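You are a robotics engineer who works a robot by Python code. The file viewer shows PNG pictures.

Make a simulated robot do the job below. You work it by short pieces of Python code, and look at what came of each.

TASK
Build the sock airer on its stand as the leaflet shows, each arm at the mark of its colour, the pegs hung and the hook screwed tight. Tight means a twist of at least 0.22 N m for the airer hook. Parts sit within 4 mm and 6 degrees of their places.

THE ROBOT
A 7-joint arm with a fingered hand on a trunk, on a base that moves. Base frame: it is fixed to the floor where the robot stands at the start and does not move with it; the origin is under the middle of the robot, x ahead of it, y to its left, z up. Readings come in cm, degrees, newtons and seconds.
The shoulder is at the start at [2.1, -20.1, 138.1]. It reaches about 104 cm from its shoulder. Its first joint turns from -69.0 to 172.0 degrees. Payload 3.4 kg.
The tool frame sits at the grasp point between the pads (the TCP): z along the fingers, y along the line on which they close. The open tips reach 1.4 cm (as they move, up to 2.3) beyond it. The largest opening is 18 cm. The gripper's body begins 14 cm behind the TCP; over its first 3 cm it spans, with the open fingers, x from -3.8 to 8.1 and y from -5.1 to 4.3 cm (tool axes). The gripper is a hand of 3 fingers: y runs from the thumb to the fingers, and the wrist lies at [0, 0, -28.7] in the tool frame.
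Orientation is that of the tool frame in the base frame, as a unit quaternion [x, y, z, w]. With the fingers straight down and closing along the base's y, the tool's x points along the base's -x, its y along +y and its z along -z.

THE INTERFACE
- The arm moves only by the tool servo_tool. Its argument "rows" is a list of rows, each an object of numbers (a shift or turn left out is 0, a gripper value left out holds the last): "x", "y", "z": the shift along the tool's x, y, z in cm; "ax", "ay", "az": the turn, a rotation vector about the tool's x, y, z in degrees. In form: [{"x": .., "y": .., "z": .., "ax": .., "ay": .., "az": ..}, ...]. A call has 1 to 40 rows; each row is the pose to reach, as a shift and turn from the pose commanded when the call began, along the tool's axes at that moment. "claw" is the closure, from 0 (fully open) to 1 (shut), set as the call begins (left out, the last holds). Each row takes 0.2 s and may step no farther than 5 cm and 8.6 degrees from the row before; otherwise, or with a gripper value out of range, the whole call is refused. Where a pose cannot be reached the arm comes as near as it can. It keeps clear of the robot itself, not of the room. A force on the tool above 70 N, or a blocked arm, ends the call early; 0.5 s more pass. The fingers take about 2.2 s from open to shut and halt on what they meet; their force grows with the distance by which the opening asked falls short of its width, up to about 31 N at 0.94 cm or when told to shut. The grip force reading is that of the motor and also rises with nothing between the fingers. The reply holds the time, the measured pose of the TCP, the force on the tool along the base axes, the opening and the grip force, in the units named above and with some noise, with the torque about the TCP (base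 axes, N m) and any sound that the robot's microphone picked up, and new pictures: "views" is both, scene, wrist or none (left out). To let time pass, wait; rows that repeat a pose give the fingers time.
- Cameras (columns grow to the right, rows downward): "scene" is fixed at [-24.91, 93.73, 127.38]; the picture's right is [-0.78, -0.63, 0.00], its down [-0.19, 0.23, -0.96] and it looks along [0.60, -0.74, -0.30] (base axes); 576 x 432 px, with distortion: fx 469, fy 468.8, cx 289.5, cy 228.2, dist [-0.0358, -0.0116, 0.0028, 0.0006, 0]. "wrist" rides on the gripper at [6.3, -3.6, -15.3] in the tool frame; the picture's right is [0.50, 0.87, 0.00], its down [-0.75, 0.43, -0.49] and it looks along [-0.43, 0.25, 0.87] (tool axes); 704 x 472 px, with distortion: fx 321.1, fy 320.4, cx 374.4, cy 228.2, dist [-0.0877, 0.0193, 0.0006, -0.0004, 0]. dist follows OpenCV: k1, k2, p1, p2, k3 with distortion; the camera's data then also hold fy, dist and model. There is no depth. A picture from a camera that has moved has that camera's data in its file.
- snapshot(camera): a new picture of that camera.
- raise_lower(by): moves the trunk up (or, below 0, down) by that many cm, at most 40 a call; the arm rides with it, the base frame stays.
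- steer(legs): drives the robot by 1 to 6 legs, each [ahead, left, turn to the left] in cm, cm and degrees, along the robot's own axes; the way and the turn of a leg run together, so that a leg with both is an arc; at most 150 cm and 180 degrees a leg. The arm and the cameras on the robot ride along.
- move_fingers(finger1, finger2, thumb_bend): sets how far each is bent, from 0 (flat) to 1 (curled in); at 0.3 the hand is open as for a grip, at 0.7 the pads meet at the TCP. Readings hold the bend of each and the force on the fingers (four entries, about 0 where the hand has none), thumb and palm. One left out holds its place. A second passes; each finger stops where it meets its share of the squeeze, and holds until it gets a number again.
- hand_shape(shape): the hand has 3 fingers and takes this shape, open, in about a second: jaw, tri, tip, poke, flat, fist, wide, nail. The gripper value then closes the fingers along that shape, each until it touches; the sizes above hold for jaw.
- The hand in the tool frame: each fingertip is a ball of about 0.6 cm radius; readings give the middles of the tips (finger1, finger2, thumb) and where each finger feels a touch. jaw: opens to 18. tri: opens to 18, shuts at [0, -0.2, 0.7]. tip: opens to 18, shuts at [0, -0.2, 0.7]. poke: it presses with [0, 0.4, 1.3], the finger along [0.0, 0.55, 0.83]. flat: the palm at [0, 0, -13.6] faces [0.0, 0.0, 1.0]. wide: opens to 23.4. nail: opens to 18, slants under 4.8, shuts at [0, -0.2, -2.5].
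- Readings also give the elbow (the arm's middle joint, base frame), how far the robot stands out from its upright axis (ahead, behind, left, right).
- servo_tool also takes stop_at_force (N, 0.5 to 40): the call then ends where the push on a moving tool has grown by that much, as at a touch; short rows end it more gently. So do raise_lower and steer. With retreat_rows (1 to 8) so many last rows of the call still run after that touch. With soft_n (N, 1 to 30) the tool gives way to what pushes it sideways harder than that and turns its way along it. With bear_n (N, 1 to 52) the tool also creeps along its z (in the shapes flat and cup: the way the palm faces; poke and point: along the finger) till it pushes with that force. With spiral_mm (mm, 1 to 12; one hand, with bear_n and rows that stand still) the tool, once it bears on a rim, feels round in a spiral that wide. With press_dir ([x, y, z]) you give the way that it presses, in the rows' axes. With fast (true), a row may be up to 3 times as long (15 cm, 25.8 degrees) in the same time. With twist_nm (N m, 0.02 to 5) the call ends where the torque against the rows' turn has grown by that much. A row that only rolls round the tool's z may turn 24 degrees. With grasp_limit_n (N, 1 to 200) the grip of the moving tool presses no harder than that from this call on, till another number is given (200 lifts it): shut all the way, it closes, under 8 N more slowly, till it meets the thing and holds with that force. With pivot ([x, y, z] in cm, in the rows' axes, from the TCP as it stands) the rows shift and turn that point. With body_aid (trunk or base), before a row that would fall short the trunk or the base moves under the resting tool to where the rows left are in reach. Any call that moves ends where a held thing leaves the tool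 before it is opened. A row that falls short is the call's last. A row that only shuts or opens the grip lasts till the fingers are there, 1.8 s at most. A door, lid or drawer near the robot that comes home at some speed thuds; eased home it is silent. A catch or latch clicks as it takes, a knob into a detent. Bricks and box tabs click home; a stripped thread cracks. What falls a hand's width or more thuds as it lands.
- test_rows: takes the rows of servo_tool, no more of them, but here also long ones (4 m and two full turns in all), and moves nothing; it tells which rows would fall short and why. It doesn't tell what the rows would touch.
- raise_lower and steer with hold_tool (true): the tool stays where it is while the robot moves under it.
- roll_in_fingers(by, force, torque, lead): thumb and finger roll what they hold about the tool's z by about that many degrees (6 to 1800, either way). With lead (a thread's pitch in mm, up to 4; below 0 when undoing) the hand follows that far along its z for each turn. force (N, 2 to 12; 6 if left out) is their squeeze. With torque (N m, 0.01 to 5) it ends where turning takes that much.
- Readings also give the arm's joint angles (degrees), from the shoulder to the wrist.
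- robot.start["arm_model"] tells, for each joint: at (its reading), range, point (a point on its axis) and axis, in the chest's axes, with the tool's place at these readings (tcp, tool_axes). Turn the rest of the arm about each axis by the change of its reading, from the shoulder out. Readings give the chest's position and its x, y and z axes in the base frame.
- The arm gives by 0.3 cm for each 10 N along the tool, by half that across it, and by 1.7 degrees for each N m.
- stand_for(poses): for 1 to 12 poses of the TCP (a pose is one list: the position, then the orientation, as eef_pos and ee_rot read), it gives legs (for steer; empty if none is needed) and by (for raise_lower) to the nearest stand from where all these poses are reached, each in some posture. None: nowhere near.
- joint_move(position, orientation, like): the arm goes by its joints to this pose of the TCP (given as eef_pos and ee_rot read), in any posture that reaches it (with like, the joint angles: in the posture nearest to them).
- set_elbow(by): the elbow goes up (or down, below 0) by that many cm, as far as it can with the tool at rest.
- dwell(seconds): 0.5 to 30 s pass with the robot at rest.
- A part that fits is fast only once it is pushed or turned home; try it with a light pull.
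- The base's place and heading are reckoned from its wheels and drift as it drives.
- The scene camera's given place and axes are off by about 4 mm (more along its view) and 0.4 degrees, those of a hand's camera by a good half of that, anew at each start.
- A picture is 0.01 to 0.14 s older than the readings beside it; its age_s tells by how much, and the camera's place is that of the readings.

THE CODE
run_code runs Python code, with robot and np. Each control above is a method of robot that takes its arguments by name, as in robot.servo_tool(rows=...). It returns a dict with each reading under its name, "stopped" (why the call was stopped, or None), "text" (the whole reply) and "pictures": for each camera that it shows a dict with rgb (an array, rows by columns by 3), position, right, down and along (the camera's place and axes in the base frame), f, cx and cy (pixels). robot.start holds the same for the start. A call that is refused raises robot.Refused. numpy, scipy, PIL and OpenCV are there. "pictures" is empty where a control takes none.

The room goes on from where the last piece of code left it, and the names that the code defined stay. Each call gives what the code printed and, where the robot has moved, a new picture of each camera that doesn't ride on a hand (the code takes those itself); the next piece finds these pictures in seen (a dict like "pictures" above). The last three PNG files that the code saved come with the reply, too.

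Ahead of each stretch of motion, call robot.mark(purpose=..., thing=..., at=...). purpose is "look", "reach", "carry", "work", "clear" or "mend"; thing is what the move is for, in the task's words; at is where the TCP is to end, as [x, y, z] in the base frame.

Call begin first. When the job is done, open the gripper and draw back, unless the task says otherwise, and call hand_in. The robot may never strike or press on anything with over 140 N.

Request:
begin()

```text
The code runs in /workdir/runs/start0.
clock: 0.0
eef_pos: [36.8, -51.76, 117.02]
ee_rot: [-0.002, 1.0, 0.0, 0.0]
wrist_force: [-0.2, 0.4, 0.0]
wrist_torque: [-0.03, -0.01, 0.01]
opening: 17.98
grip_force: 0.0
shape: jaw
bend: [0.3, 0.3, 0.3]
finger forces: [0.1, 0.1, 0.0, 0.0, 0.0, 0.0]
fingertips: [[8.34, 4.82, 0.61], [-8.22, 4.84, 0.69], [0.01, -9.62, 0.67]]
joint angles: [72.5, 96.1, -60.3, 123.3, 98.0, -99.4, -61.8]
elbow: [1.33, -58.64, 140.29]
trunk travel left (down, up): [-48.7, 5.6]
robot x, y, heading: [-0.11, 0.21, -0.1]
stands out: [46.1, 26.8, 24.4, 66.7]
chest position: [0.24, -0.85, 138.04]
chest axes: [[1.0, 0.0, -0.0029], [0.0, 1.0, 0.0062], [0.0029, -0.0062, 1.0]]
at 0 s; pictures: scene
```

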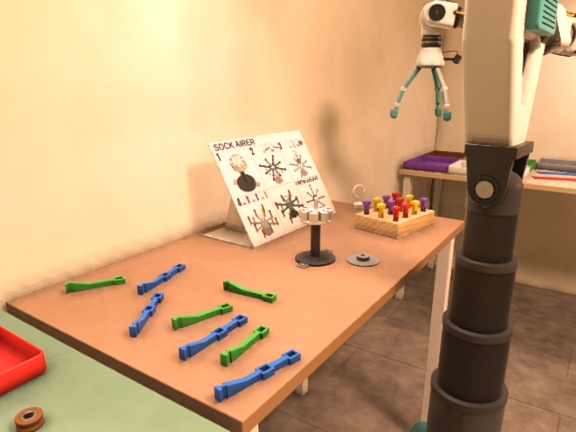

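```python
import json
from PIL import Image
s=robot.start
for k,v in s.items():
    if k!='pictures': print(k, v)
print({k:{a:b for a,b in v.items() if a!='rgb'} for k,v in s['pictures'].items()})
w=robot.snapshot(camera='wrist')
print({a:b for a,b in w['pictures']['wrist'].items() if a!='rgb'})
Image.fromarray(w['pictures']['wrist']['rgb']).save('w0.png')
sc=robot.snapshot(camera='scene')
im=Image.fromarray(sc['pictures']['scene']['rgb'])
im.resize((1728,1296),Image.LANCZOS).save('s0.png')
im.crop((195,120,355,280)).resize((1280,1280),Image.LANCZOS).save('s1.png')
```

```text
stopped None
text clock: 0.0
eef_pos: [36.8, -51.76, 117.02]
ee_rot: [-0.002, 1.0, 0.0, 0.0]
wrist_force: [-0.2, 0.4, 0.0]
wrist_torque: [-0.03, -0.01, 0.01]
opening: 17.98
grip_force: 0.0
shape: jaw
bend: [0.3, 0.3, 0.3]
finger forces: [0.1, 0.1, 0.0, 0.0, 0.0, 0.0]
fingertips: [[8.34, 4.82, 0.61], [-8.22, 4.84, 0.69], [0.01, -9.62, 0.67]]
joint angles: [72.5, 96.1, -60.3, 123.3, 98.0, -99.4, -61.8]
elbow: [1.33, -58.64, 140.29]
trunk travel left (down, up): [-48.7, 5.6]
robot x, y, heading: [-0.11, 0.21, -0.1]
stands out: [46.1, 26.8, 24.4, 66.7]
chest position: [0.24, -0.85, 138.04]
chest axes: [[1.0, 0.0, -0.0029], [0.0, 1.0, 0.0062], [0.0029, -0.0062, 1.0]]
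clock 0.0
eef_pos [36.8, -51.76, 117.02]
ee_rot [-0.002, 1.0, 0.0, 0.0]
wrist_force [-0.2, 0.4, 0.0]
wrist_torque [-0.03, -0.01, 0.01]
opening 17.98
grip_force 0.0
shape jaw
bend [0.3, 0.3, 0.3]
finger forces [0.1, 0.1, 0.0, 0.0, 0.0, 0.0]
fingertips [[8.34, 4.82, 0.61], [-8.22, 4.84, 0.69], [0.01, -9.62, 0.67]]
joint angles [72.5, 96.1, -60.3, 123.3, 98.0, -99.4, -61.8]
elbow [1.33, -58.64, 140.29]
trunk travel left (down, up) [-48.7, 5.6]
robot x, y, heading [-0.11, 0.21, -0.1]
stands out [46.1, 26.8, 24.4, 66.7]
chest position [0.24, -0.85, 138.04]
chest axes [[1.0, 0.0, -0.0029], [0.0, 1.0, 0.0062], [0.0029, -0.0062, 1.0]]
arm_model {'at': [72.54, 96.13, -60.26, 123.26, 98.01, -99.38, -61.82], 'range': [[-66.0, 170.0], [-23.0, 147.0], [-147.0, 147.0], [2.0, 144.0], [-164.0, 164.0], [-115.0, 115.0], [-172.0, 172.0]], 'point': [[1.84, -11.74, 0.13], [1.84, -19.24, 0.18], [0.66, -30.71, 0.62], [1.04, -57.78, 2.34], [12.35, -55.28, 4.64], [36.47, -49.8, 8.58], [36.49, -49.87, 3.08]], 'axis': [[0.0, -1.0, 0.0062], [-0.2988, -0.0059, -0.9543], [-0.1018, -0.9941, 0.0381], [-0.2112, 0.059, 0.9757], [0.8687, 0.4689, 0.1597], [0.4731, -0.8809, 0.0128], [0.0032, -0.0128, -0.9999]], 'slides': [False, False, False, False, False, False, False], 'tcp': [36.56, -50.17, -20.14], 'tool_axes': [[-1.0, -0.001, -0.0032], [-0.0009, 0.9999, -0.0128], [0.0032, -0.0128, -0.9999]]}
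{'scene': {'position': array([-24.91,  93.73, 127.38]), 'right': array([-0.7752, -0.6317,  0.    ]), 'down': array([-0.187 ,  0.2295, -0.9552]), 'along': array([ 0.6034, -0.7404, -0.296 ]), 'f': 469.0, 'cx': 289.5, 'cy': 228.2, 'fy': 468.8, 'dist': array([-0.0358, -0.0116,  0.0028,  0.0006,  0.    ]), 'model': 'radial', 'age_s': 0.047}, 'wrist': {'position': array([ 30.58, -55.33, 132.44]), 'right': array([-5.005e-01,  8.657e-01, -4.000e-04]), 'down': array([0.7542, 0.4362, 0.4909]), 'along': array([ 0.4251,  0.2454, -0.8712]), 'f': 321.1, 'cx': 374.4, 'cy': 228.2, 'fy': 320.4, 'dist': array([-0.0877,  0.0193,  0.0006, -0.0004,  0.    ]), 'model': 'radial', 'age_s': 0.023}}
{'position': array([ 30.58, -55.33, 132.44]), 'right': array([-5.005e-01,  8.657e-01, -4.000e-04]), 'down': array([0.7542, 0.4362, 0.4909]), 'along': array([ 0.4251,  0.2454, -0.8712]), 'f': 321.1, 'cx': 374.4, 'cy': 228.2, 'fy': 320.4, 'dist': array([-0.0877,  0.0193,  0.0006, -0.0004,  0.    ]), 'model': 'radial', 'age_s': 0.023}
at 0 s; pictures: w0.png, s0.png, s1.png
```

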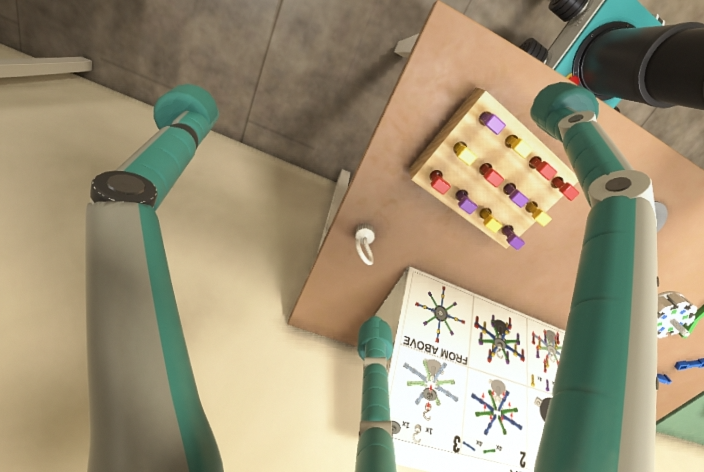

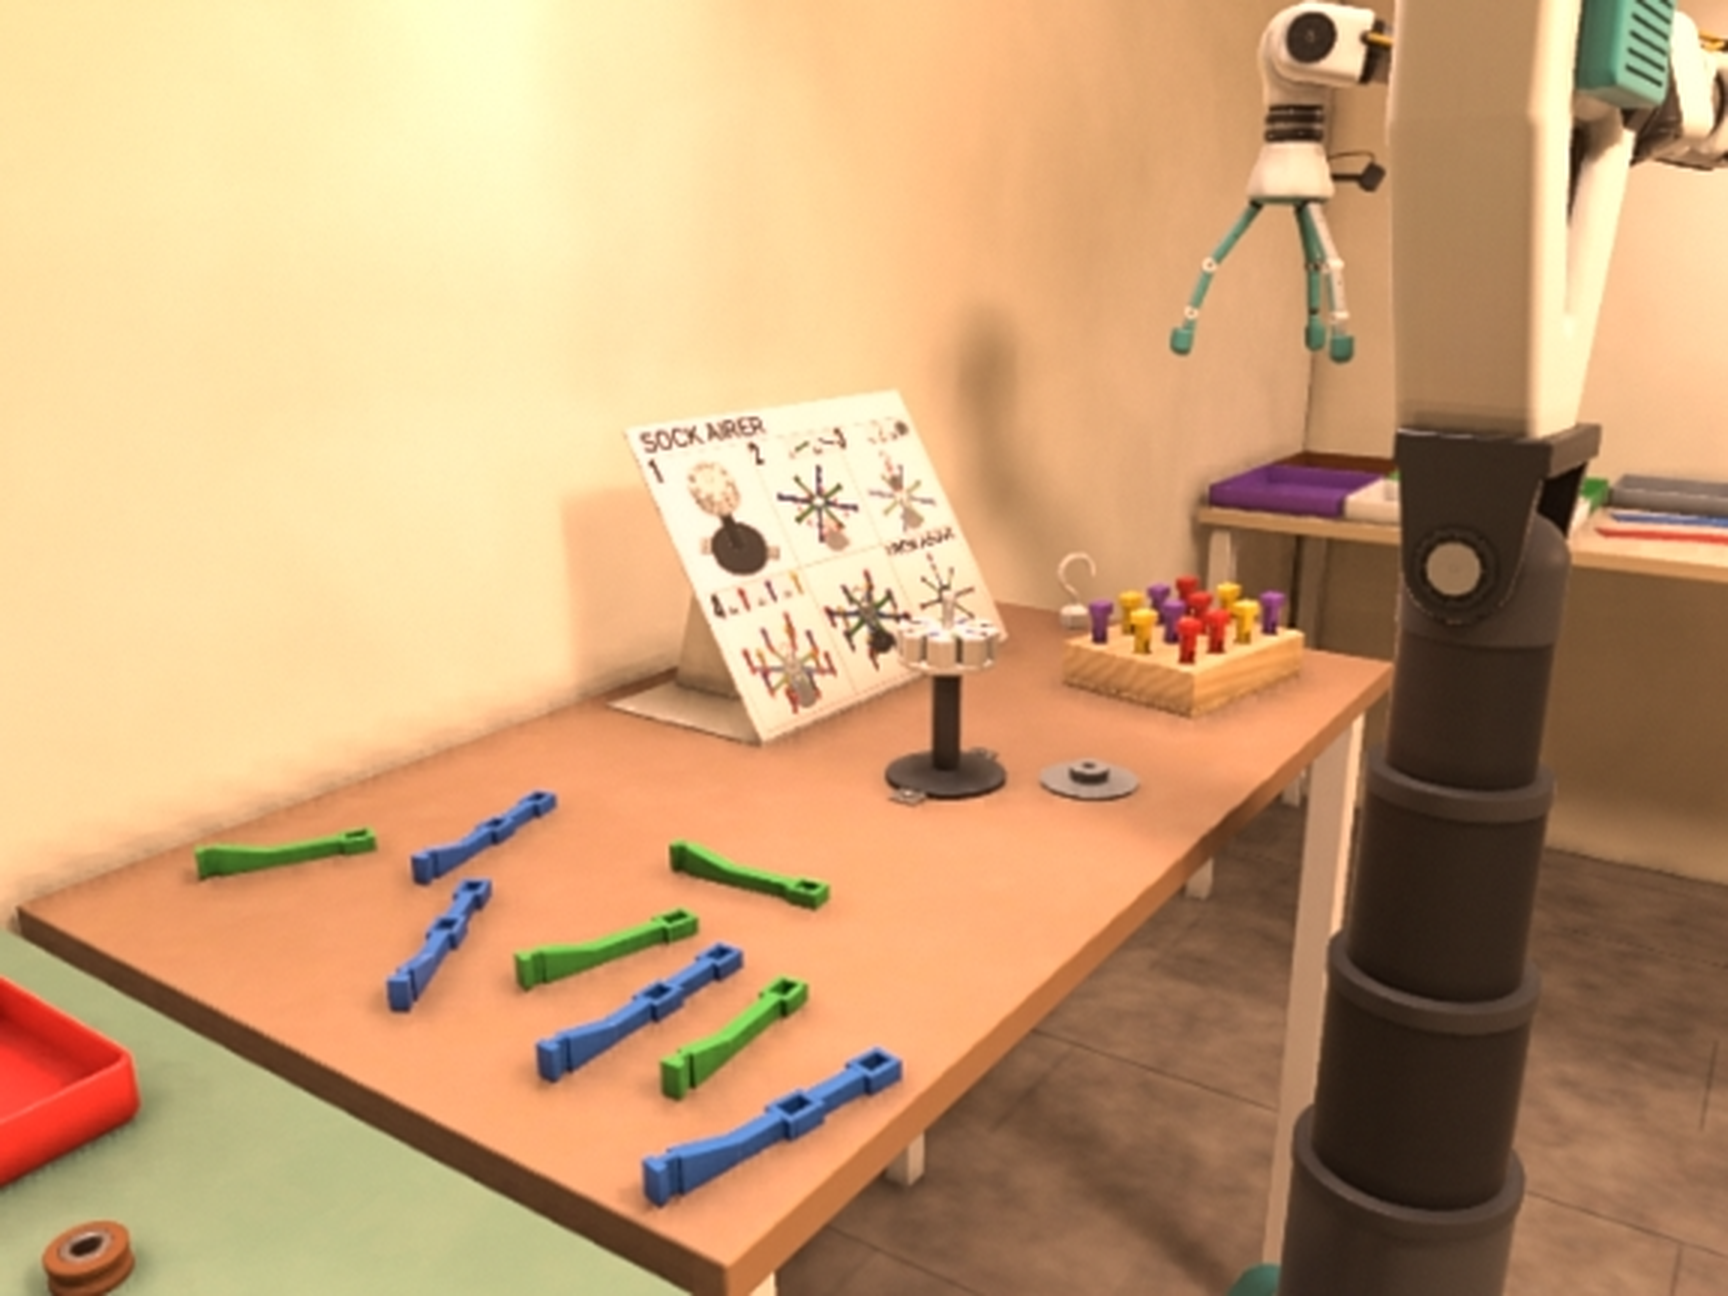

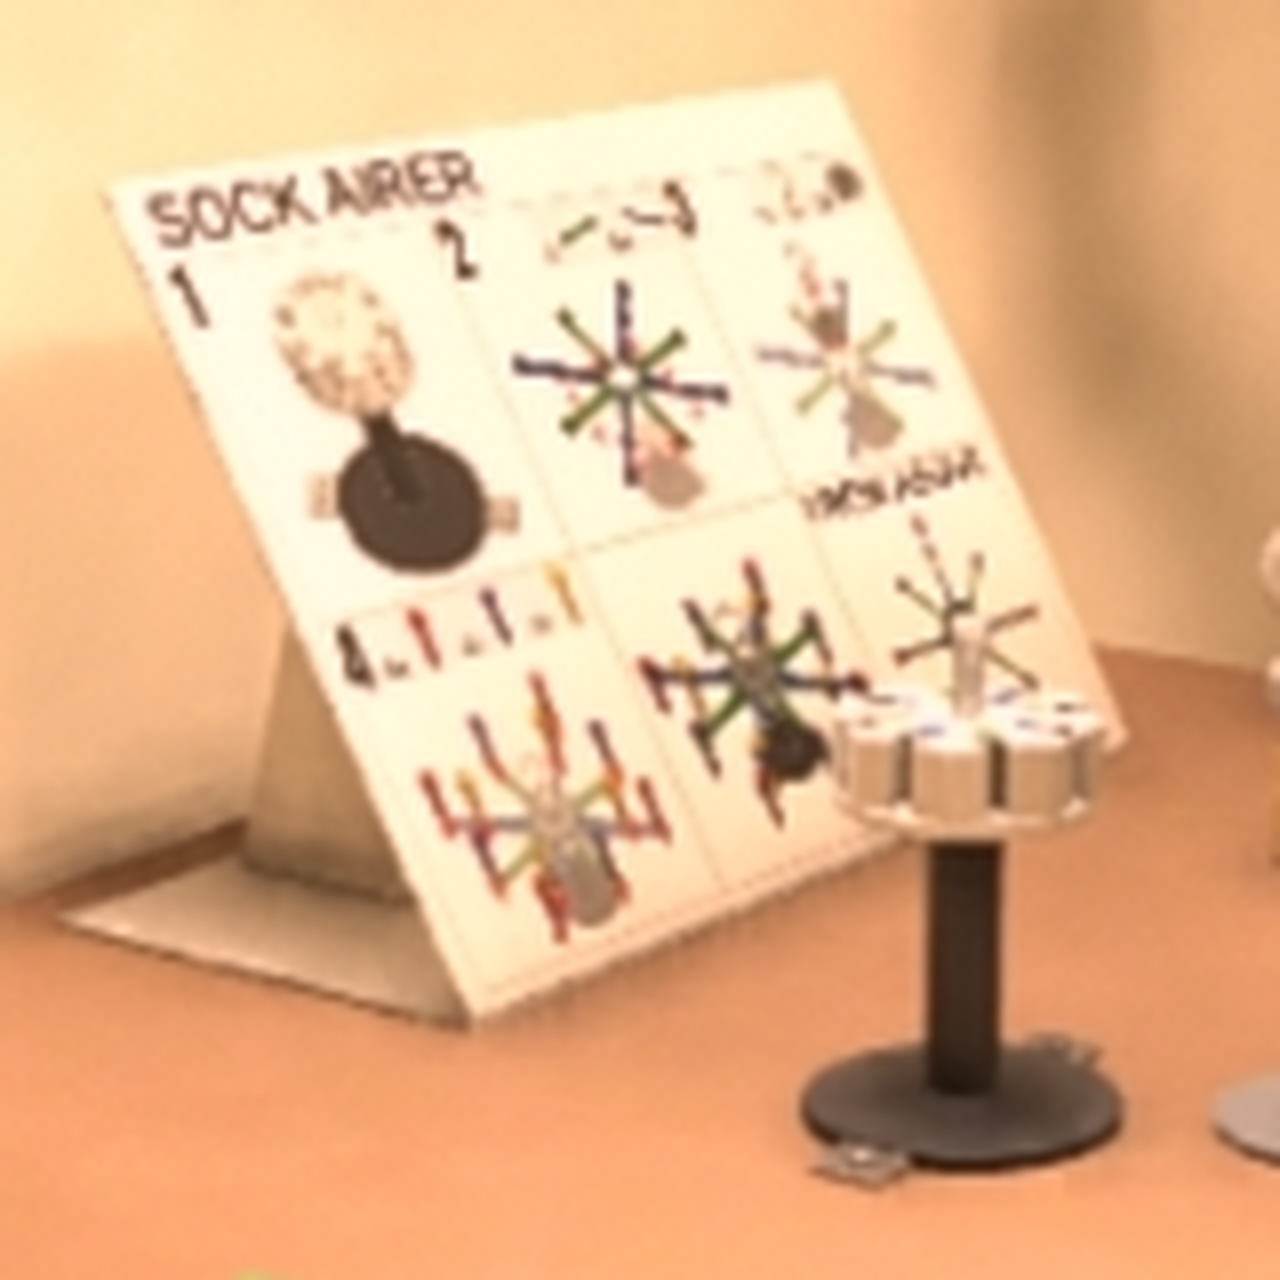

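```python
import cv2, pickle
from PIL import Image, ImageDraw
from scipy.spatial.transform import Rotation as Rot
np.set_printoptions(precision=2, suppress=True, linewidth=150)
def Kof(c): return np.array([[c['f'],0,c['cx']],[0,c['fy'],c['cy']],[0,0,1.]])
def Rof(c):
    M=np.array([c['right'],c['down'],c['along']],float).T
    u,_,vt=np.linalg.svd(M); return u@vt
def ray(c,uv):
    p=cv2.undistortPointsIter(np.array(uv,float).reshape(-1,1,2),Kof(c),np.array(c['dist'],float),None,None,(cv2.TERM_CRITERIA_COUNT|cv2.TERM_CRITERIA_EPS,50,1e-9)).reshape(-1,2)
    d=np.c_[p,np.ones(len(p))]@Rof(c).T
    d/=np.linalg.norm(d,axis=1)[:,None]
    return d[0] if np.ndim(uv)==1 else d
def proj(c,P):
    P=np.array(P,float); one=P.ndim==1
    q=(P.reshape(-1,3)-c['position'])@Rof(c)
    x=q[:,0]/q[:,2]; y=q[:,1]/q[:,2]
    k1,k2,p1,p2,k3=c['dist']; r2=x*x+y*y
    rad=1+k1*r2+k2*r2*r2+k3*r2**3
    xd=x*rad+2*p1*x*y+p2*(r2+2*x*x); yd=y*rad+p1*(r2+2*y*y)+2*p2*x*y
    o=np.c_[c['f']*xd+c['cx'],c['fy']*yd+c['cy']]
    return o[0] if one else o
def onz(c,uv,z):
    d=ray(c,uv); p=np.array(c['position'])
    t=(z-p[2])/d[...,2]
    return p+d*np.expand_dims(t,-1)
def tri(*obs):
    A=np.zeros((3,3));b=np.zeros(3)
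    for c,uv in obs:
        d=ray(c,uv);M=np.eye(3)-np.outer(d,d);A+=M;b+=M@np.array(c['position'])
    P=np.linalg.solve(A,b)
    return P,[np.round(proj(c,P)-uv,1) for c,uv in obs]
def snap(cam,n=4):
    ims=[];ps=[]
    for i in range(n):
        p=robot.snapshot(camera=cam)['pictures'][cam]; ims.append(p['rgb'].astype(float)); ps.append(p)
    p=dict(ps[-1]); p['rgb']=np.mean(ims,0).round().astype(np.uint8)
    for k in ['position','right','down','along']: p[k]=np.mean([q[k] for q in ps],0)
    return p
def crop(c,box,scale,name,grid=None,pts=None,lines=None):
    x0,y0,x1,y1=[int(v) for v in box]
    im=Image.fromarray(c['rgb']).crop((x0,y0,x1,y1)).resize((int((x1-x0)*scale),int((y1-y0)*scale)),Image.BICUBIC)
    d=ImageDraw.Draw(im)
    f=lambda u,v:((u+.5-x0)*scale,(v+.5-y0)*scale)
    if grid:
        for u in range(-(-x0//grid)*grid,x1,grid):
            X=f(u,0)[0]; d.line([X,0,X,10],fill=(0,0,255)); d.text((X+2,10),str(u),fill=(0,0,255))
            for v in range(-(-y0//grid)*grid,y1,grid):
                Y=f(0,v)[1]; d.line([X-2,Y,X+2,Y],fill=(0,0,255)); d.line([X,Y-2,X,Y+2],fill=(0,0,255))
        for v in range(-(-y0//grid)*grid,y1,grid):
            Y=f(0,v)[1]; d.line([0,Y,10,Y],fill=(0,0,255)); d.text((12,Y-5),str(v),fill=(0,0,255))
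    if pts is not None:
        for u,v in pts:
            X,Y=f(u,v); d.line([X-4,Y,X+4,Y],fill=(255,0,255)); d.line([X,Y-4,X,Y+4],fill=(255,0,255))
    if lines is not None:
        for L in lines:
            d.line([f(u,v) for u,v in L],fill=(255,0,255))
    if name: im.save(name)
    return im
S0=snap('scene',12); W0=snap('wrist',12)
crop(S0,(280,170,480,290),8,'a.png',grid=10)
crop(W0,(330,60,600,290),5,'b.png',grid=10)
im=crop(W0,(370,255,600,472),6,None).rotate(180); im.save('c.png')
```

```text
at 0 s; pictures: a.png, b.png, c.png
```

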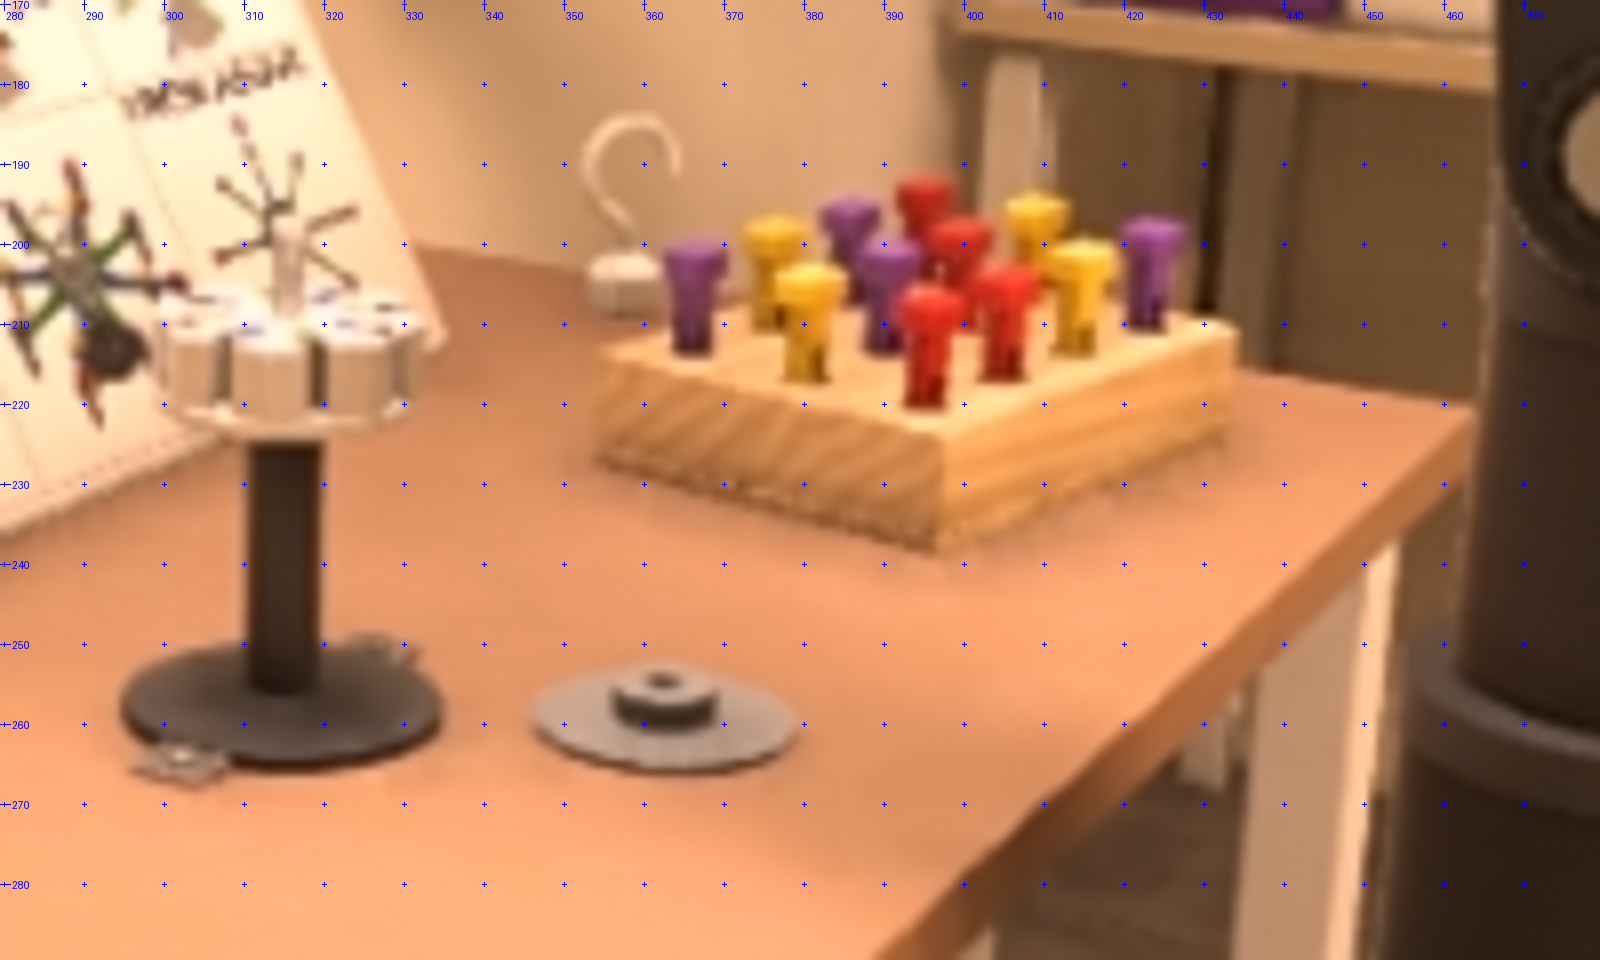

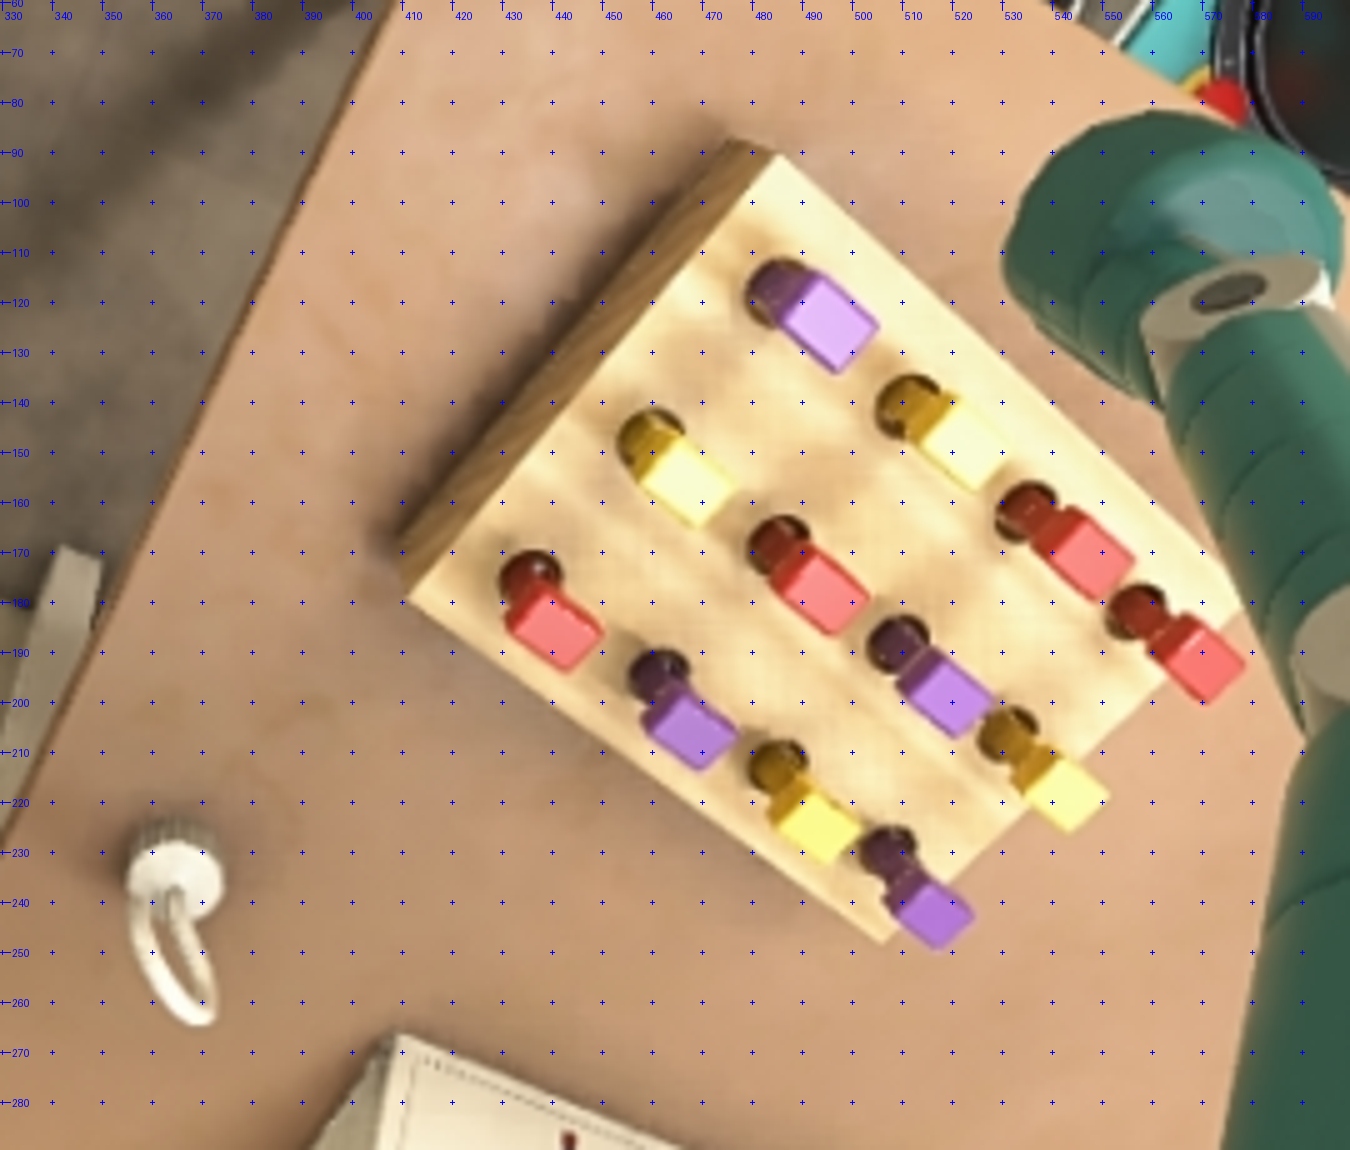

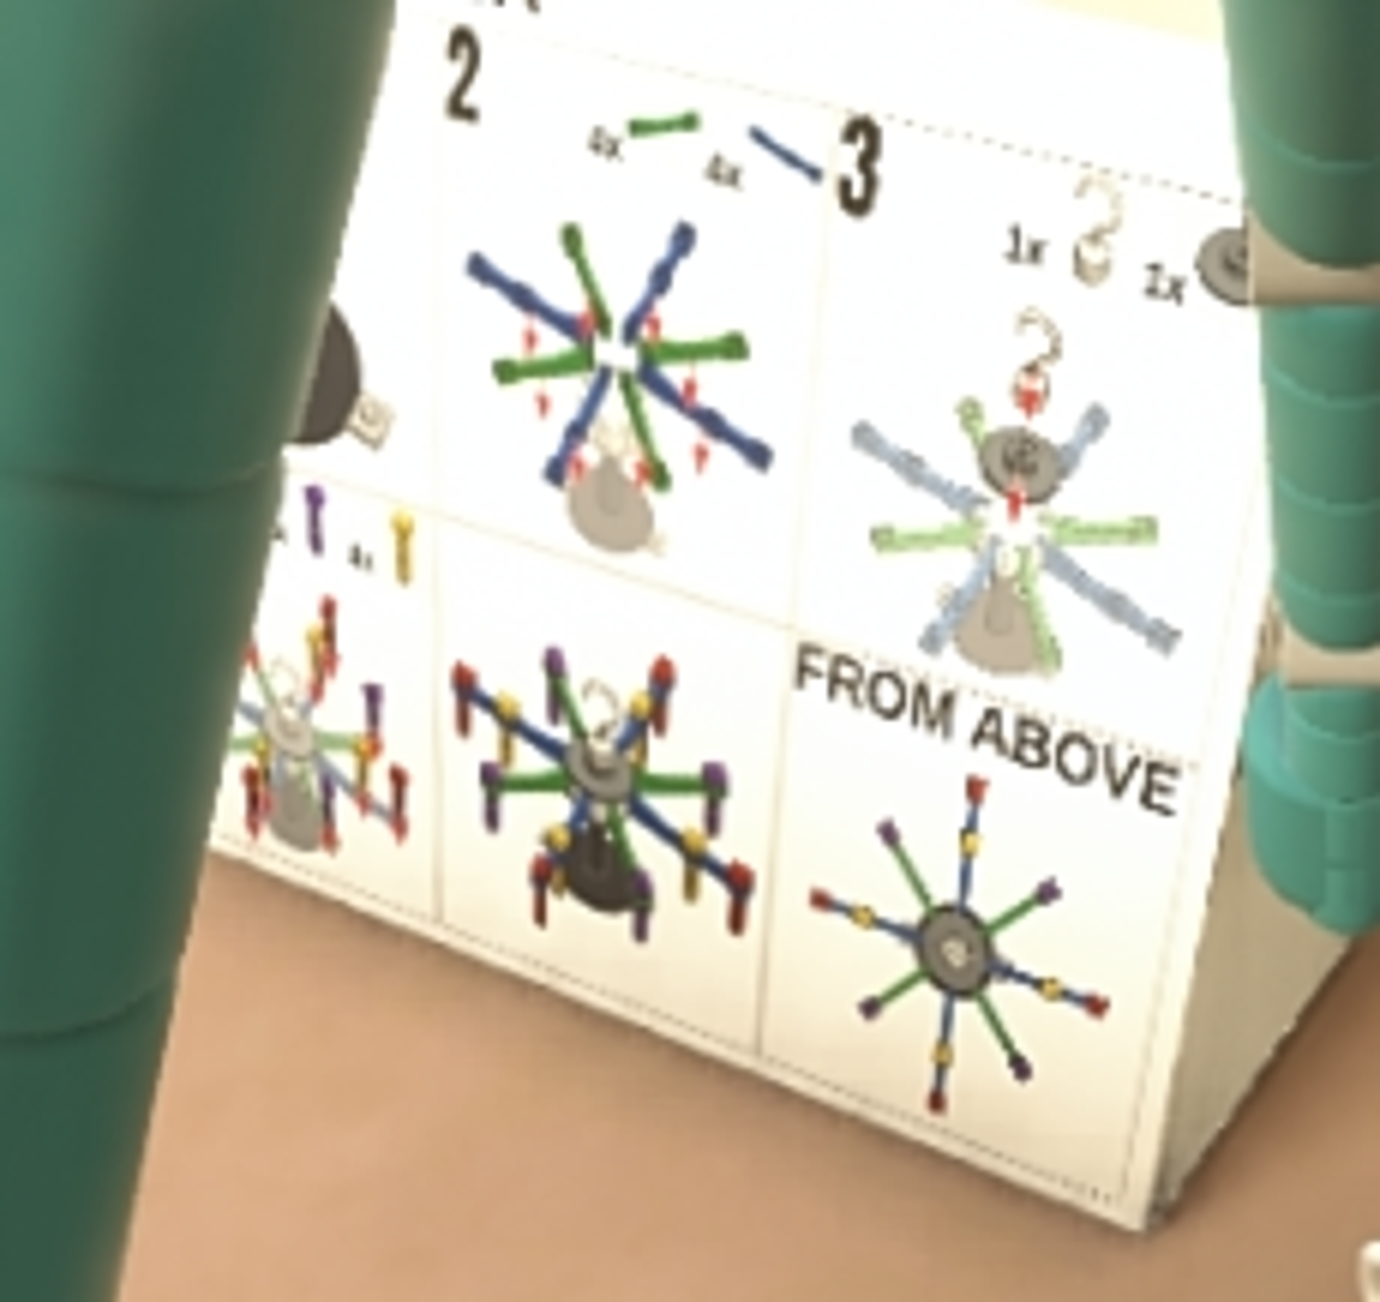

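```python
print('corner',tri((S0,(464,220.5)),(W0,(438,1))))
pegS={'P1':(423.6,197.7),'Y1':(414.6,200.6),'R1':(405.2,203.6),'R2':(396,206.2),'Y2':(409,194.8),'R3':(399.4,197.7),'P2':(390.5,200.6),'Y3':(380.7,203.6),'R4':(395,192.8),'P3':(385.8,195.4),'Y4':(376.2,197.7),'P4':(366.4,200.8)}
pegW={'P1':(495.5,124.3),'Y1':(523,148.5),'R1':(547.5,170.5),'R2':(569.8,191.7),'Y2':(467.7,156.3),'R3':(494.4,178.3),'P2':(519.5,199),'Y3':(542.5,218.3),'R4':(441,185.5),'P3':(468.4,206),'Y4':(493.8,225),'P4':(516.2,242.5)}
for k in pegS: print(k,tri((S0,pegS[k]),(W0,pegW[k])))
print('block corner',tri((S0,(434,210.5)),(W0,(485.3,90.3))))
print('block corner',tri((S0,(354,213.5)),(W0,(506,248))))
print('hook',tri((S0,(357.7,202.7)),(W0,(364.6,236))))
print('leaflet corner',tri((S0,(335.5,212)),(W0,(409,266.5))))
crop(W0,(620,180,704,400),6,'b.png',grid=10)
crop(S0,(50,250,320,410),6,'a.png',grid=10)
```

```text
corner (array([ 21.77, -51.47,  85.99]), [array([ 0.7, -0. ]), array([-0.5,  2. ])])
P1 (array([ 30.35, -39.09,  94.26]), [array([1.6, 0.3]), array([-1.1,  4.1])])
Y1 (array([ 30.9 , -34.14,  94.15]), [array([1.9, 0.5]), array([-1.2,  4.5])])
R1 (array([ 31.46, -29.27,  94.04]), [array([2.2, 0.7]), array([-1.3,  5. ])])
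R2 (array([ 32.  , -24.48,  94.11]), [array([2.1, 0.8]), array([-1.1,  4.6])])
Y2 (array([ 35.25, -39.5 ,  94.27]), [array([1.8, 0.6]), array([-1. ,  4.6])])
R3 (array([ 35.91, -34.57,  94.08]), [array([2.2, 0.8]), array([-1.1,  5.3])])
P2 (array([ 36.39, -29.66,  94.01]), [array([2.1, 0.9]), array([-0.9,  4.8])])
Y3 (array([ 36.94, -24.69,  93.95]), [array([2.1, 1. ]), array([-0.8,  4.7])])
R4 (array([ 40.19, -39.96,  94.02]), [array([1.9, 0.8]), array([-0.8,  4.9])])
P3 (array([ 40.76, -34.97,  93.94]), [array([2., 1.]), array([-0.8,  4.9])])
Y4 (array([ 41.32, -30.  ,  93.98]), [array([2.1, 1.2]), array([-0.8,  5.1])])
P4 (array([ 41.89, -25.11,  93.85]), [array([2. , 1.2]), array([-0.6,  4.8])])
block corner (array([ 27.64, -41.25,  90.31]), [array([1.5, 0.2]), array([-1. ,  3.6])])
block corner (array([ 44.6 , -22.84,  89.95]), [array([2. , 1.3]), array([-0.5,  4.3])])
hook (array([ 55.36, -42.99,  87.58]), [array([1.9, 1.3]), array([-0.6,  4.7])])
leaflet corner (array([ 57.66, -32.6 ,  86.06]), [array([1.6, 1.3]), array([-0.4,  3.8])])
at 0 s; pictures: b.png, a.png
```

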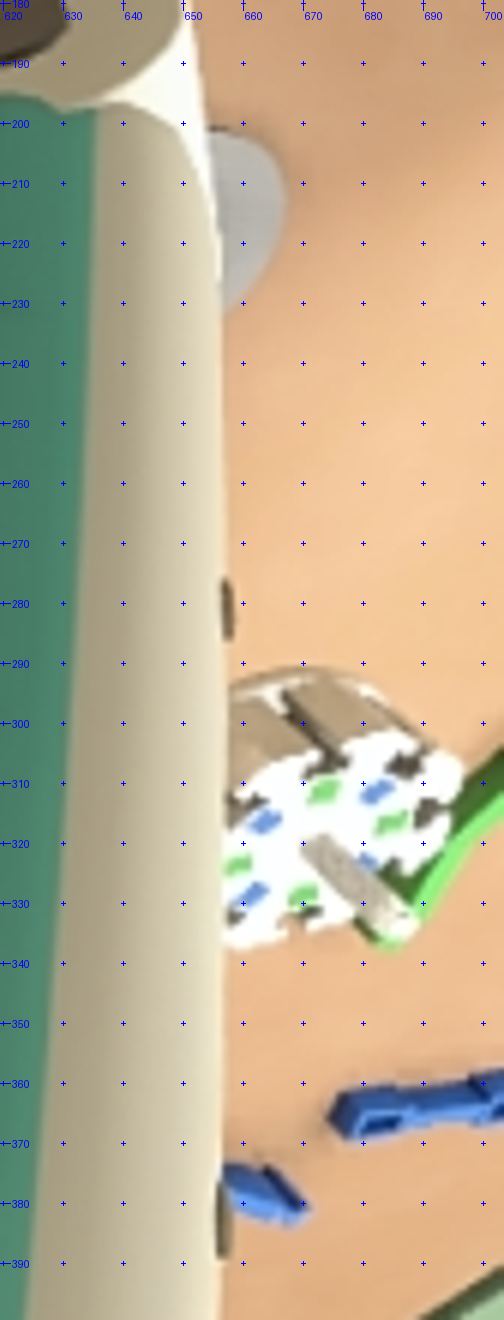

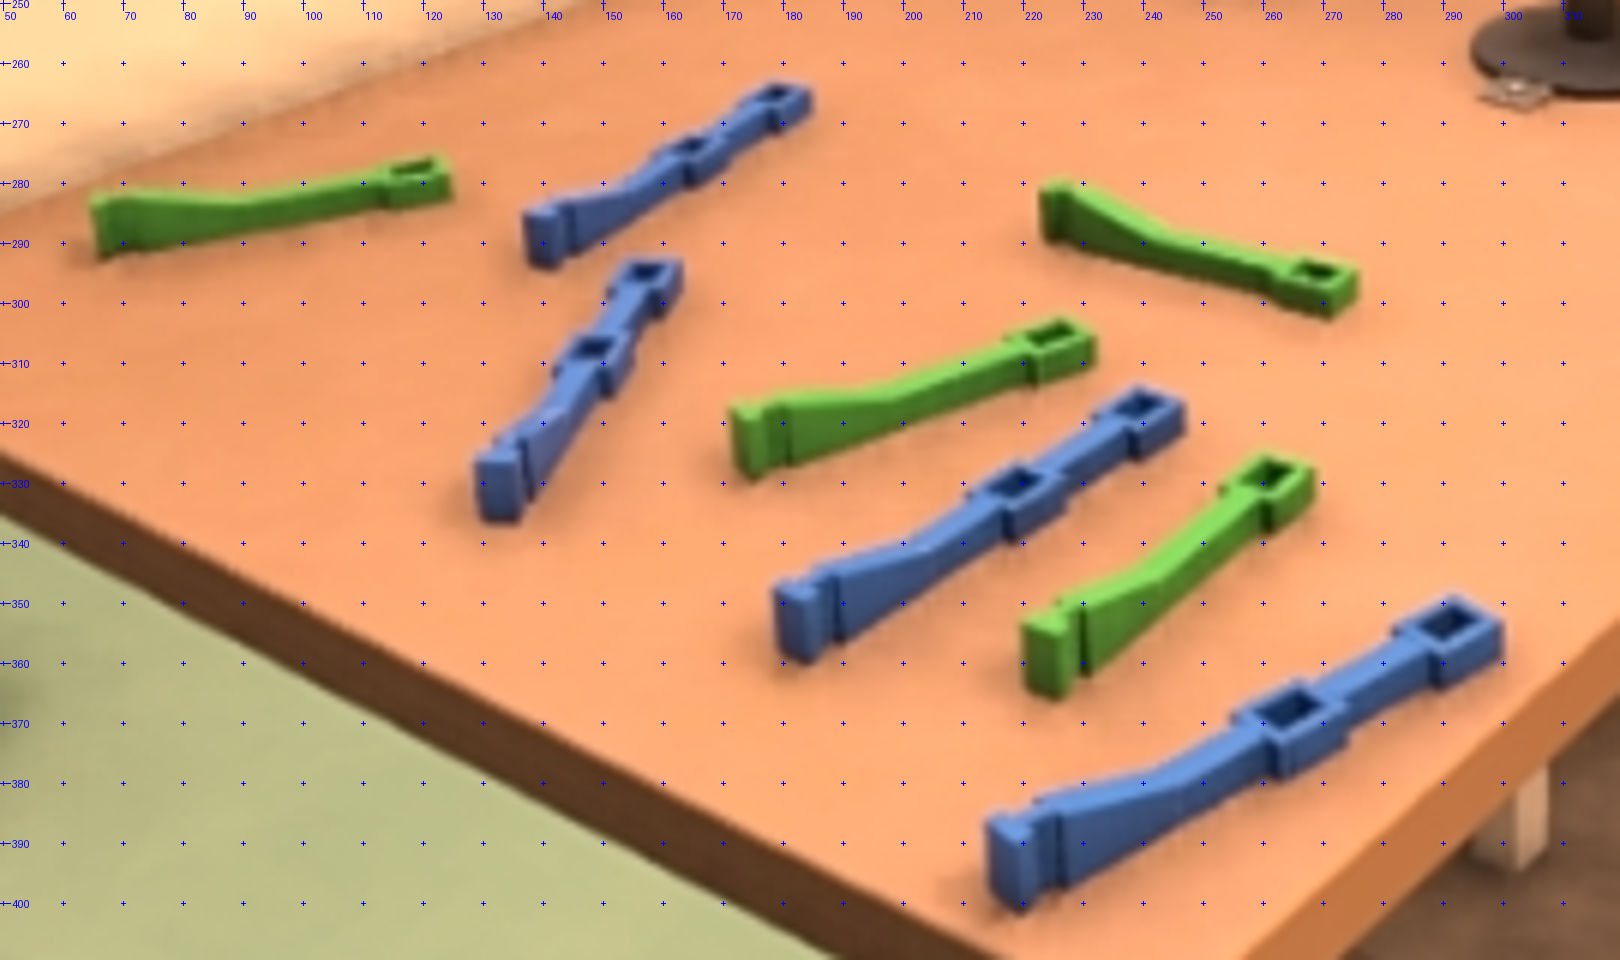

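```python
ZT=86.0
armsS={'B1':((218.5,386.5),(291,353.3)),'G1':((224,352.8),(261.3,328.6)),'B2':((182,346.8),(239.5,317)),'G2':((174,317.2),(224.2,305.3)),
'B3':((132.5,325),(157,294.7)),'G3':((225.5,280.5),(268.5,294.6)),'B4':((139.6,284),(178.7,265)),'G4':((66.5,282),(118,277.5))}
for k,(a,b) in armsS.items():
    A=onz(S0,a,ZT+2.4);B=onz(S0,b,ZT+1.2); d=B-A
    print(k,A,B,np.hypot(*d[:2]).round(2),np.degrees(np.arctan2(d[1],d[0])).round(1))
print('stand',onz(S0,(314.7,257.5),ZT+.5),onz(S0,(294.5,257.5),ZT+.5),onz(S0,(335,257.5),ZT+.5))
print('cap',onz(S0,(362.5,259),ZT+.3),onz(S0,(346,259),ZT+.3),onz(S0,(379,259),ZT+.3))
print('stud top',tri((S0,(315.5,198)),(W0,(686.5,332.5))))
print('stud base',tri((S0,(315.5,208.5)),(W0,(672,321))))
for uv in [(243,422),(5,303),(464,220.5)]: print('table',onz(S0,uv,ZT))
print(onz(W0,(289,323),ZT))
print('leaflet',onz(S0,(254,247),ZT),onz(S0,(335.5,212),ZT),onz(S0,(203,235),ZT))
```

```text
B1 [16.5  58.06 88.4 ] [15.27 44.06 87.2 ] 14.05 -95.0
G1 [22.01 51.86 88.4 ] [24.05 41.3  87.2 ] 10.76 -79.0
B2 [28.28 54.83 88.4 ] [29.91 40.7  87.2 ] 14.23 -83.4
G2 [37.06 49.6  88.4 ] [35.45 39.23 87.2 ] 10.49 -98.9
B3 [40.26 55.82 88.4 ] [49.24 44.51 87.2 ] 14.44 -51.5
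G3 [41.75 32.87 88.4 ] [32.08 30.41 87.2 ] 9.98 -165.7
B4 [54.02 45.2  88.4 ] [58.73 31.69 87.2 ] 14.31 -70.8
G4 [66.69 54.3  88.4 ] [63.1 44.7 87.2] 10.25 -110.5
stand [38.31  6.38 86.5 ] [42.15  9.51 86.5 ] [34.46  3.23 86.5 ]
cap [28.96 -0.6  86.3 ] [32.09  1.95 86.3 ] [25.83 -3.15 86.3 ]
stud top (array([ 38.52,   5.35, 100.75]), [array([2., 2.]), array([0.5, 4.5])])
stud base (array([38.7 ,  5.09, 98.15]), [array([1.8, 1.7]), array([0.2, 3.8])])
table [11.14 58.93 86.  ]
table [71.82 64.87 86.  ]
table [ 21.93 -51.23  86.  ]
[ 81.   -46.17  86.  ]
leaflet [56.11  9.14 86.  ] [ 59.09 -33.79  86.  ] [74.45 10.86 86.  ]
at 0 s; pictures: none, as the robot has not moved
```

```python
def pose(r): return np.array(r['eef_pos']),Rot.from_quat(r['ee_rot']).as_matrix()
p0,R0=pose(robot.start)
tips=np.array(robot.start['fingertips'])@R0.T+p0
a=crop(S0,(375,40,475,130),12,'a.png',grid=10,pts=proj(S0,tips))
b=crop(W0,(80,60,680,400),2.6,'b.png',pts=proj(W0,tips))
```

```text
at 0 s; pictures: a.png, b.png
```

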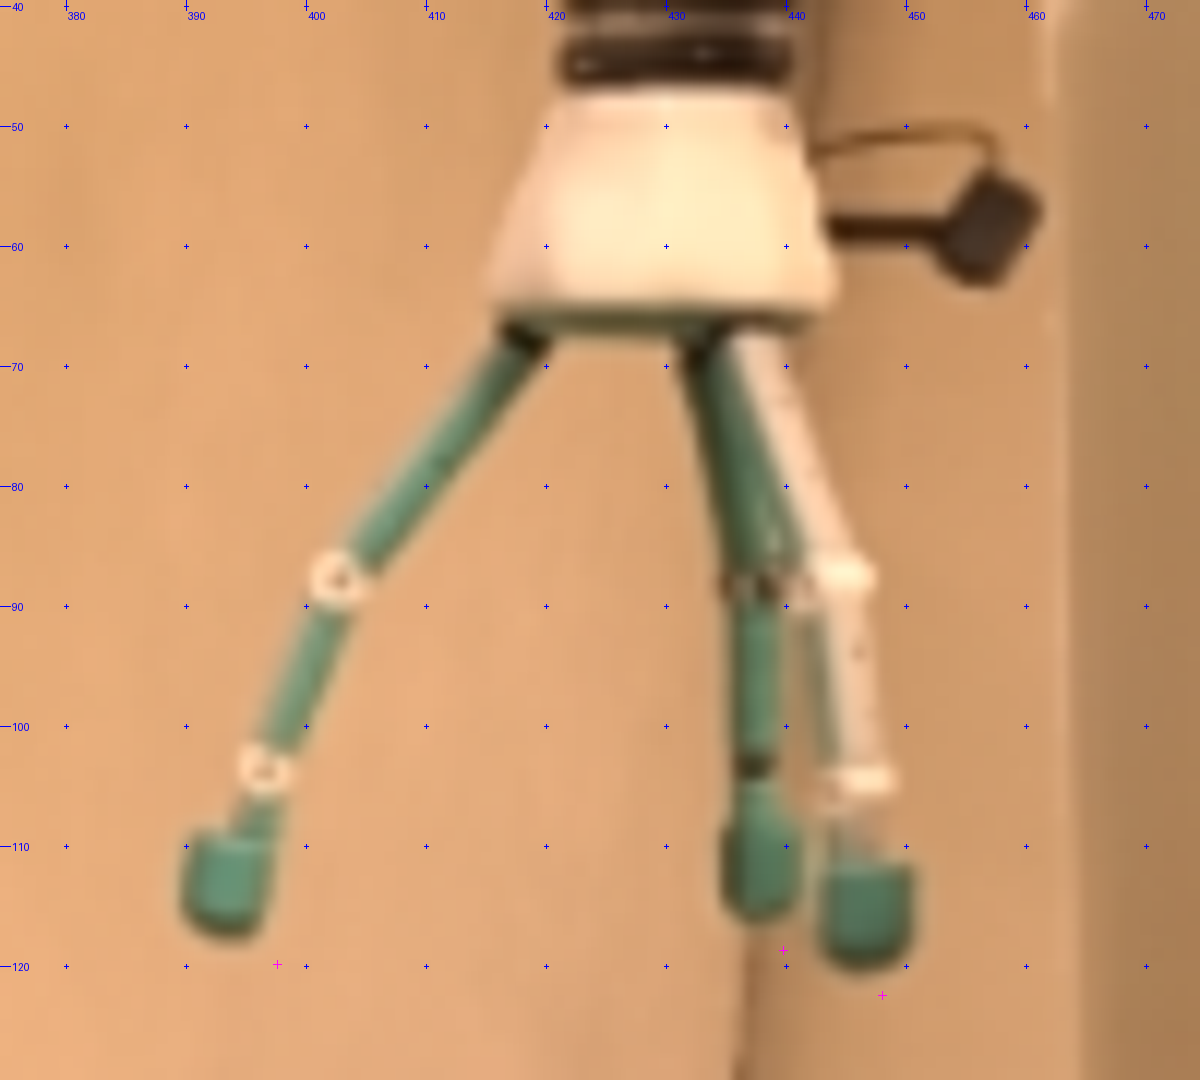

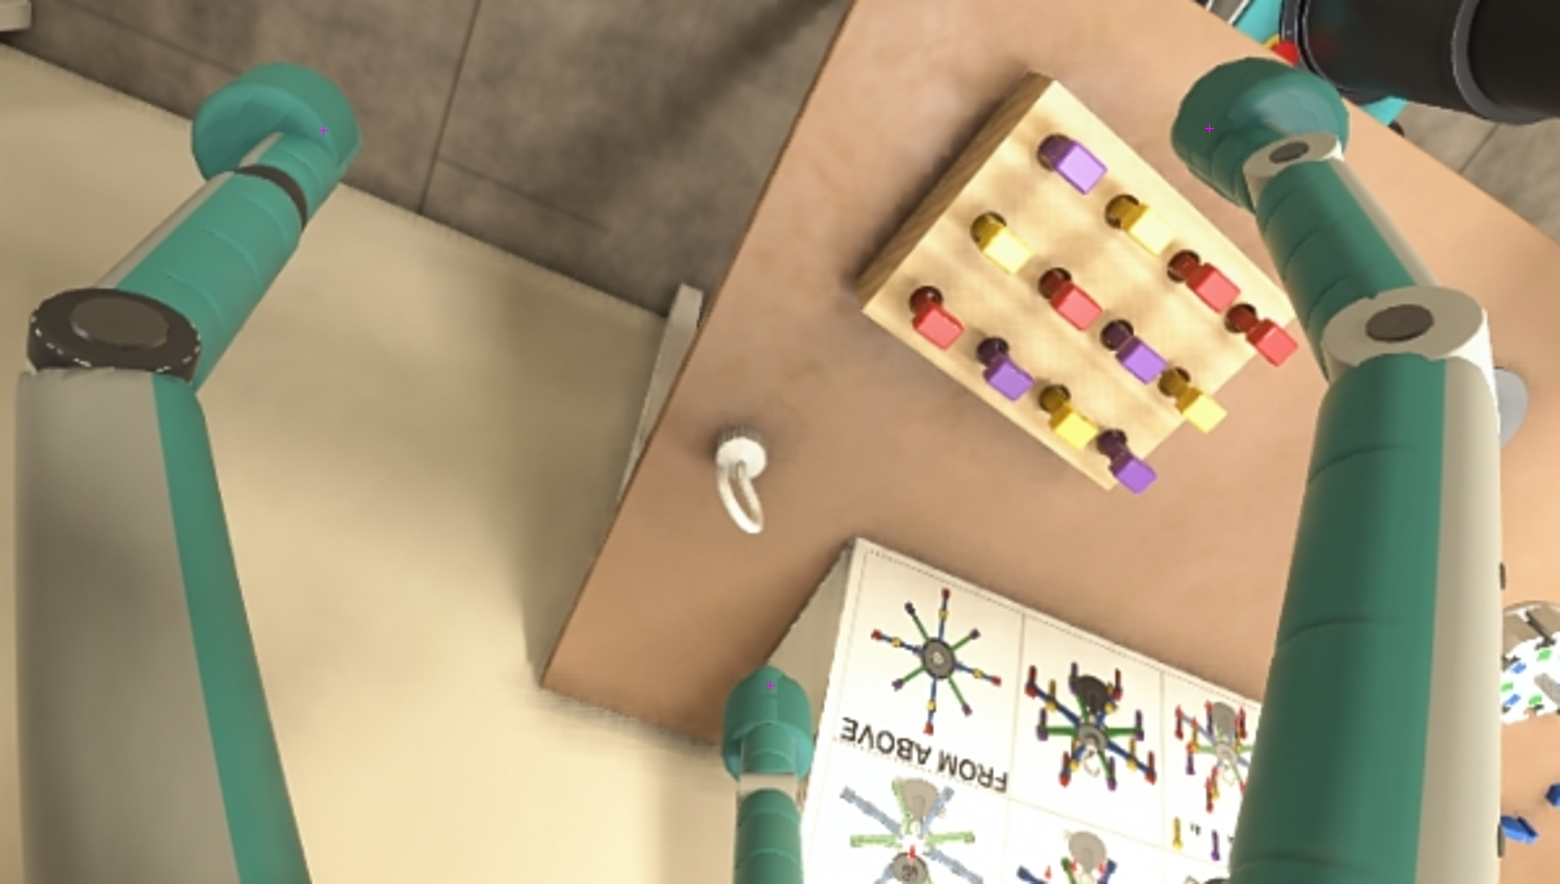

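```python
def Rdown(yaw):
    # tool x points along heading yaw (deg), z straight down
    a=np.radians(yaw); x=np.array([np.cos(a),np.sin(a),0]); z=np.array([0,0,-1.]); return np.c_[x,np.cross(z,x),z]
def Q(R): return Rot.from_matrix(R).as_quat().tolist()
armE={}
for k,(a,b) in armsS.items():
    A=onz(S0,a,ZT+2.4);B=onz(S0,b,ZT+1.2); d=(B-A)[:2]; d/=np.linalg.norm(d)
    armE[k]=(A[:2],np.degrees(np.arctan2(d[1],d[0])))
poses=[]
for k,(A,th) in armE.items():
    g=A+4*np.array([np.cos(np.radians(th)),np.sin(np.radians(th))])
    poses.append([g[0],g[1],87.5]+Q(Rdown(th+180)))
for th in [0,90,180,270]:
    poses.append([38.5+7*np.cos(np.radians(th)),5.5+7*np.sin(np.radians(th)),100]+Q(Rdown(th+180)))
print(robot.stand_for(poses=poses))
print(robot.stand_for(poses=poses[:7]+poses[8:]))
crop(W0,(490,0,704,130),6,'b.png',grid=10)
crop(S0,(200,290,576,432),4,'a.png',grid=20)
```

```text
{'stopped': None, 'text': 'legs: [[0.0, 30.0, 0.0], [0.0, 0.0, 30.0]]\nby: -30.0', 'legs': [[0.0, 30.0, 0.0], [0.0, 0.0, 30.0]], 'by': -30.0, 'pictures': {}}
{'stopped': None, 'text': 'legs: [[0.0, 22.5, 0.0], [0.0, 0.0, 15.0]]\nby: -20.0', 'legs': [[0.0, 22.5, 0.0], [0.0, 0.0, 15.0]], 'by': -20.0, 'pictures': {}}
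at 0 s; pictures: scene, b.png, a.png
```

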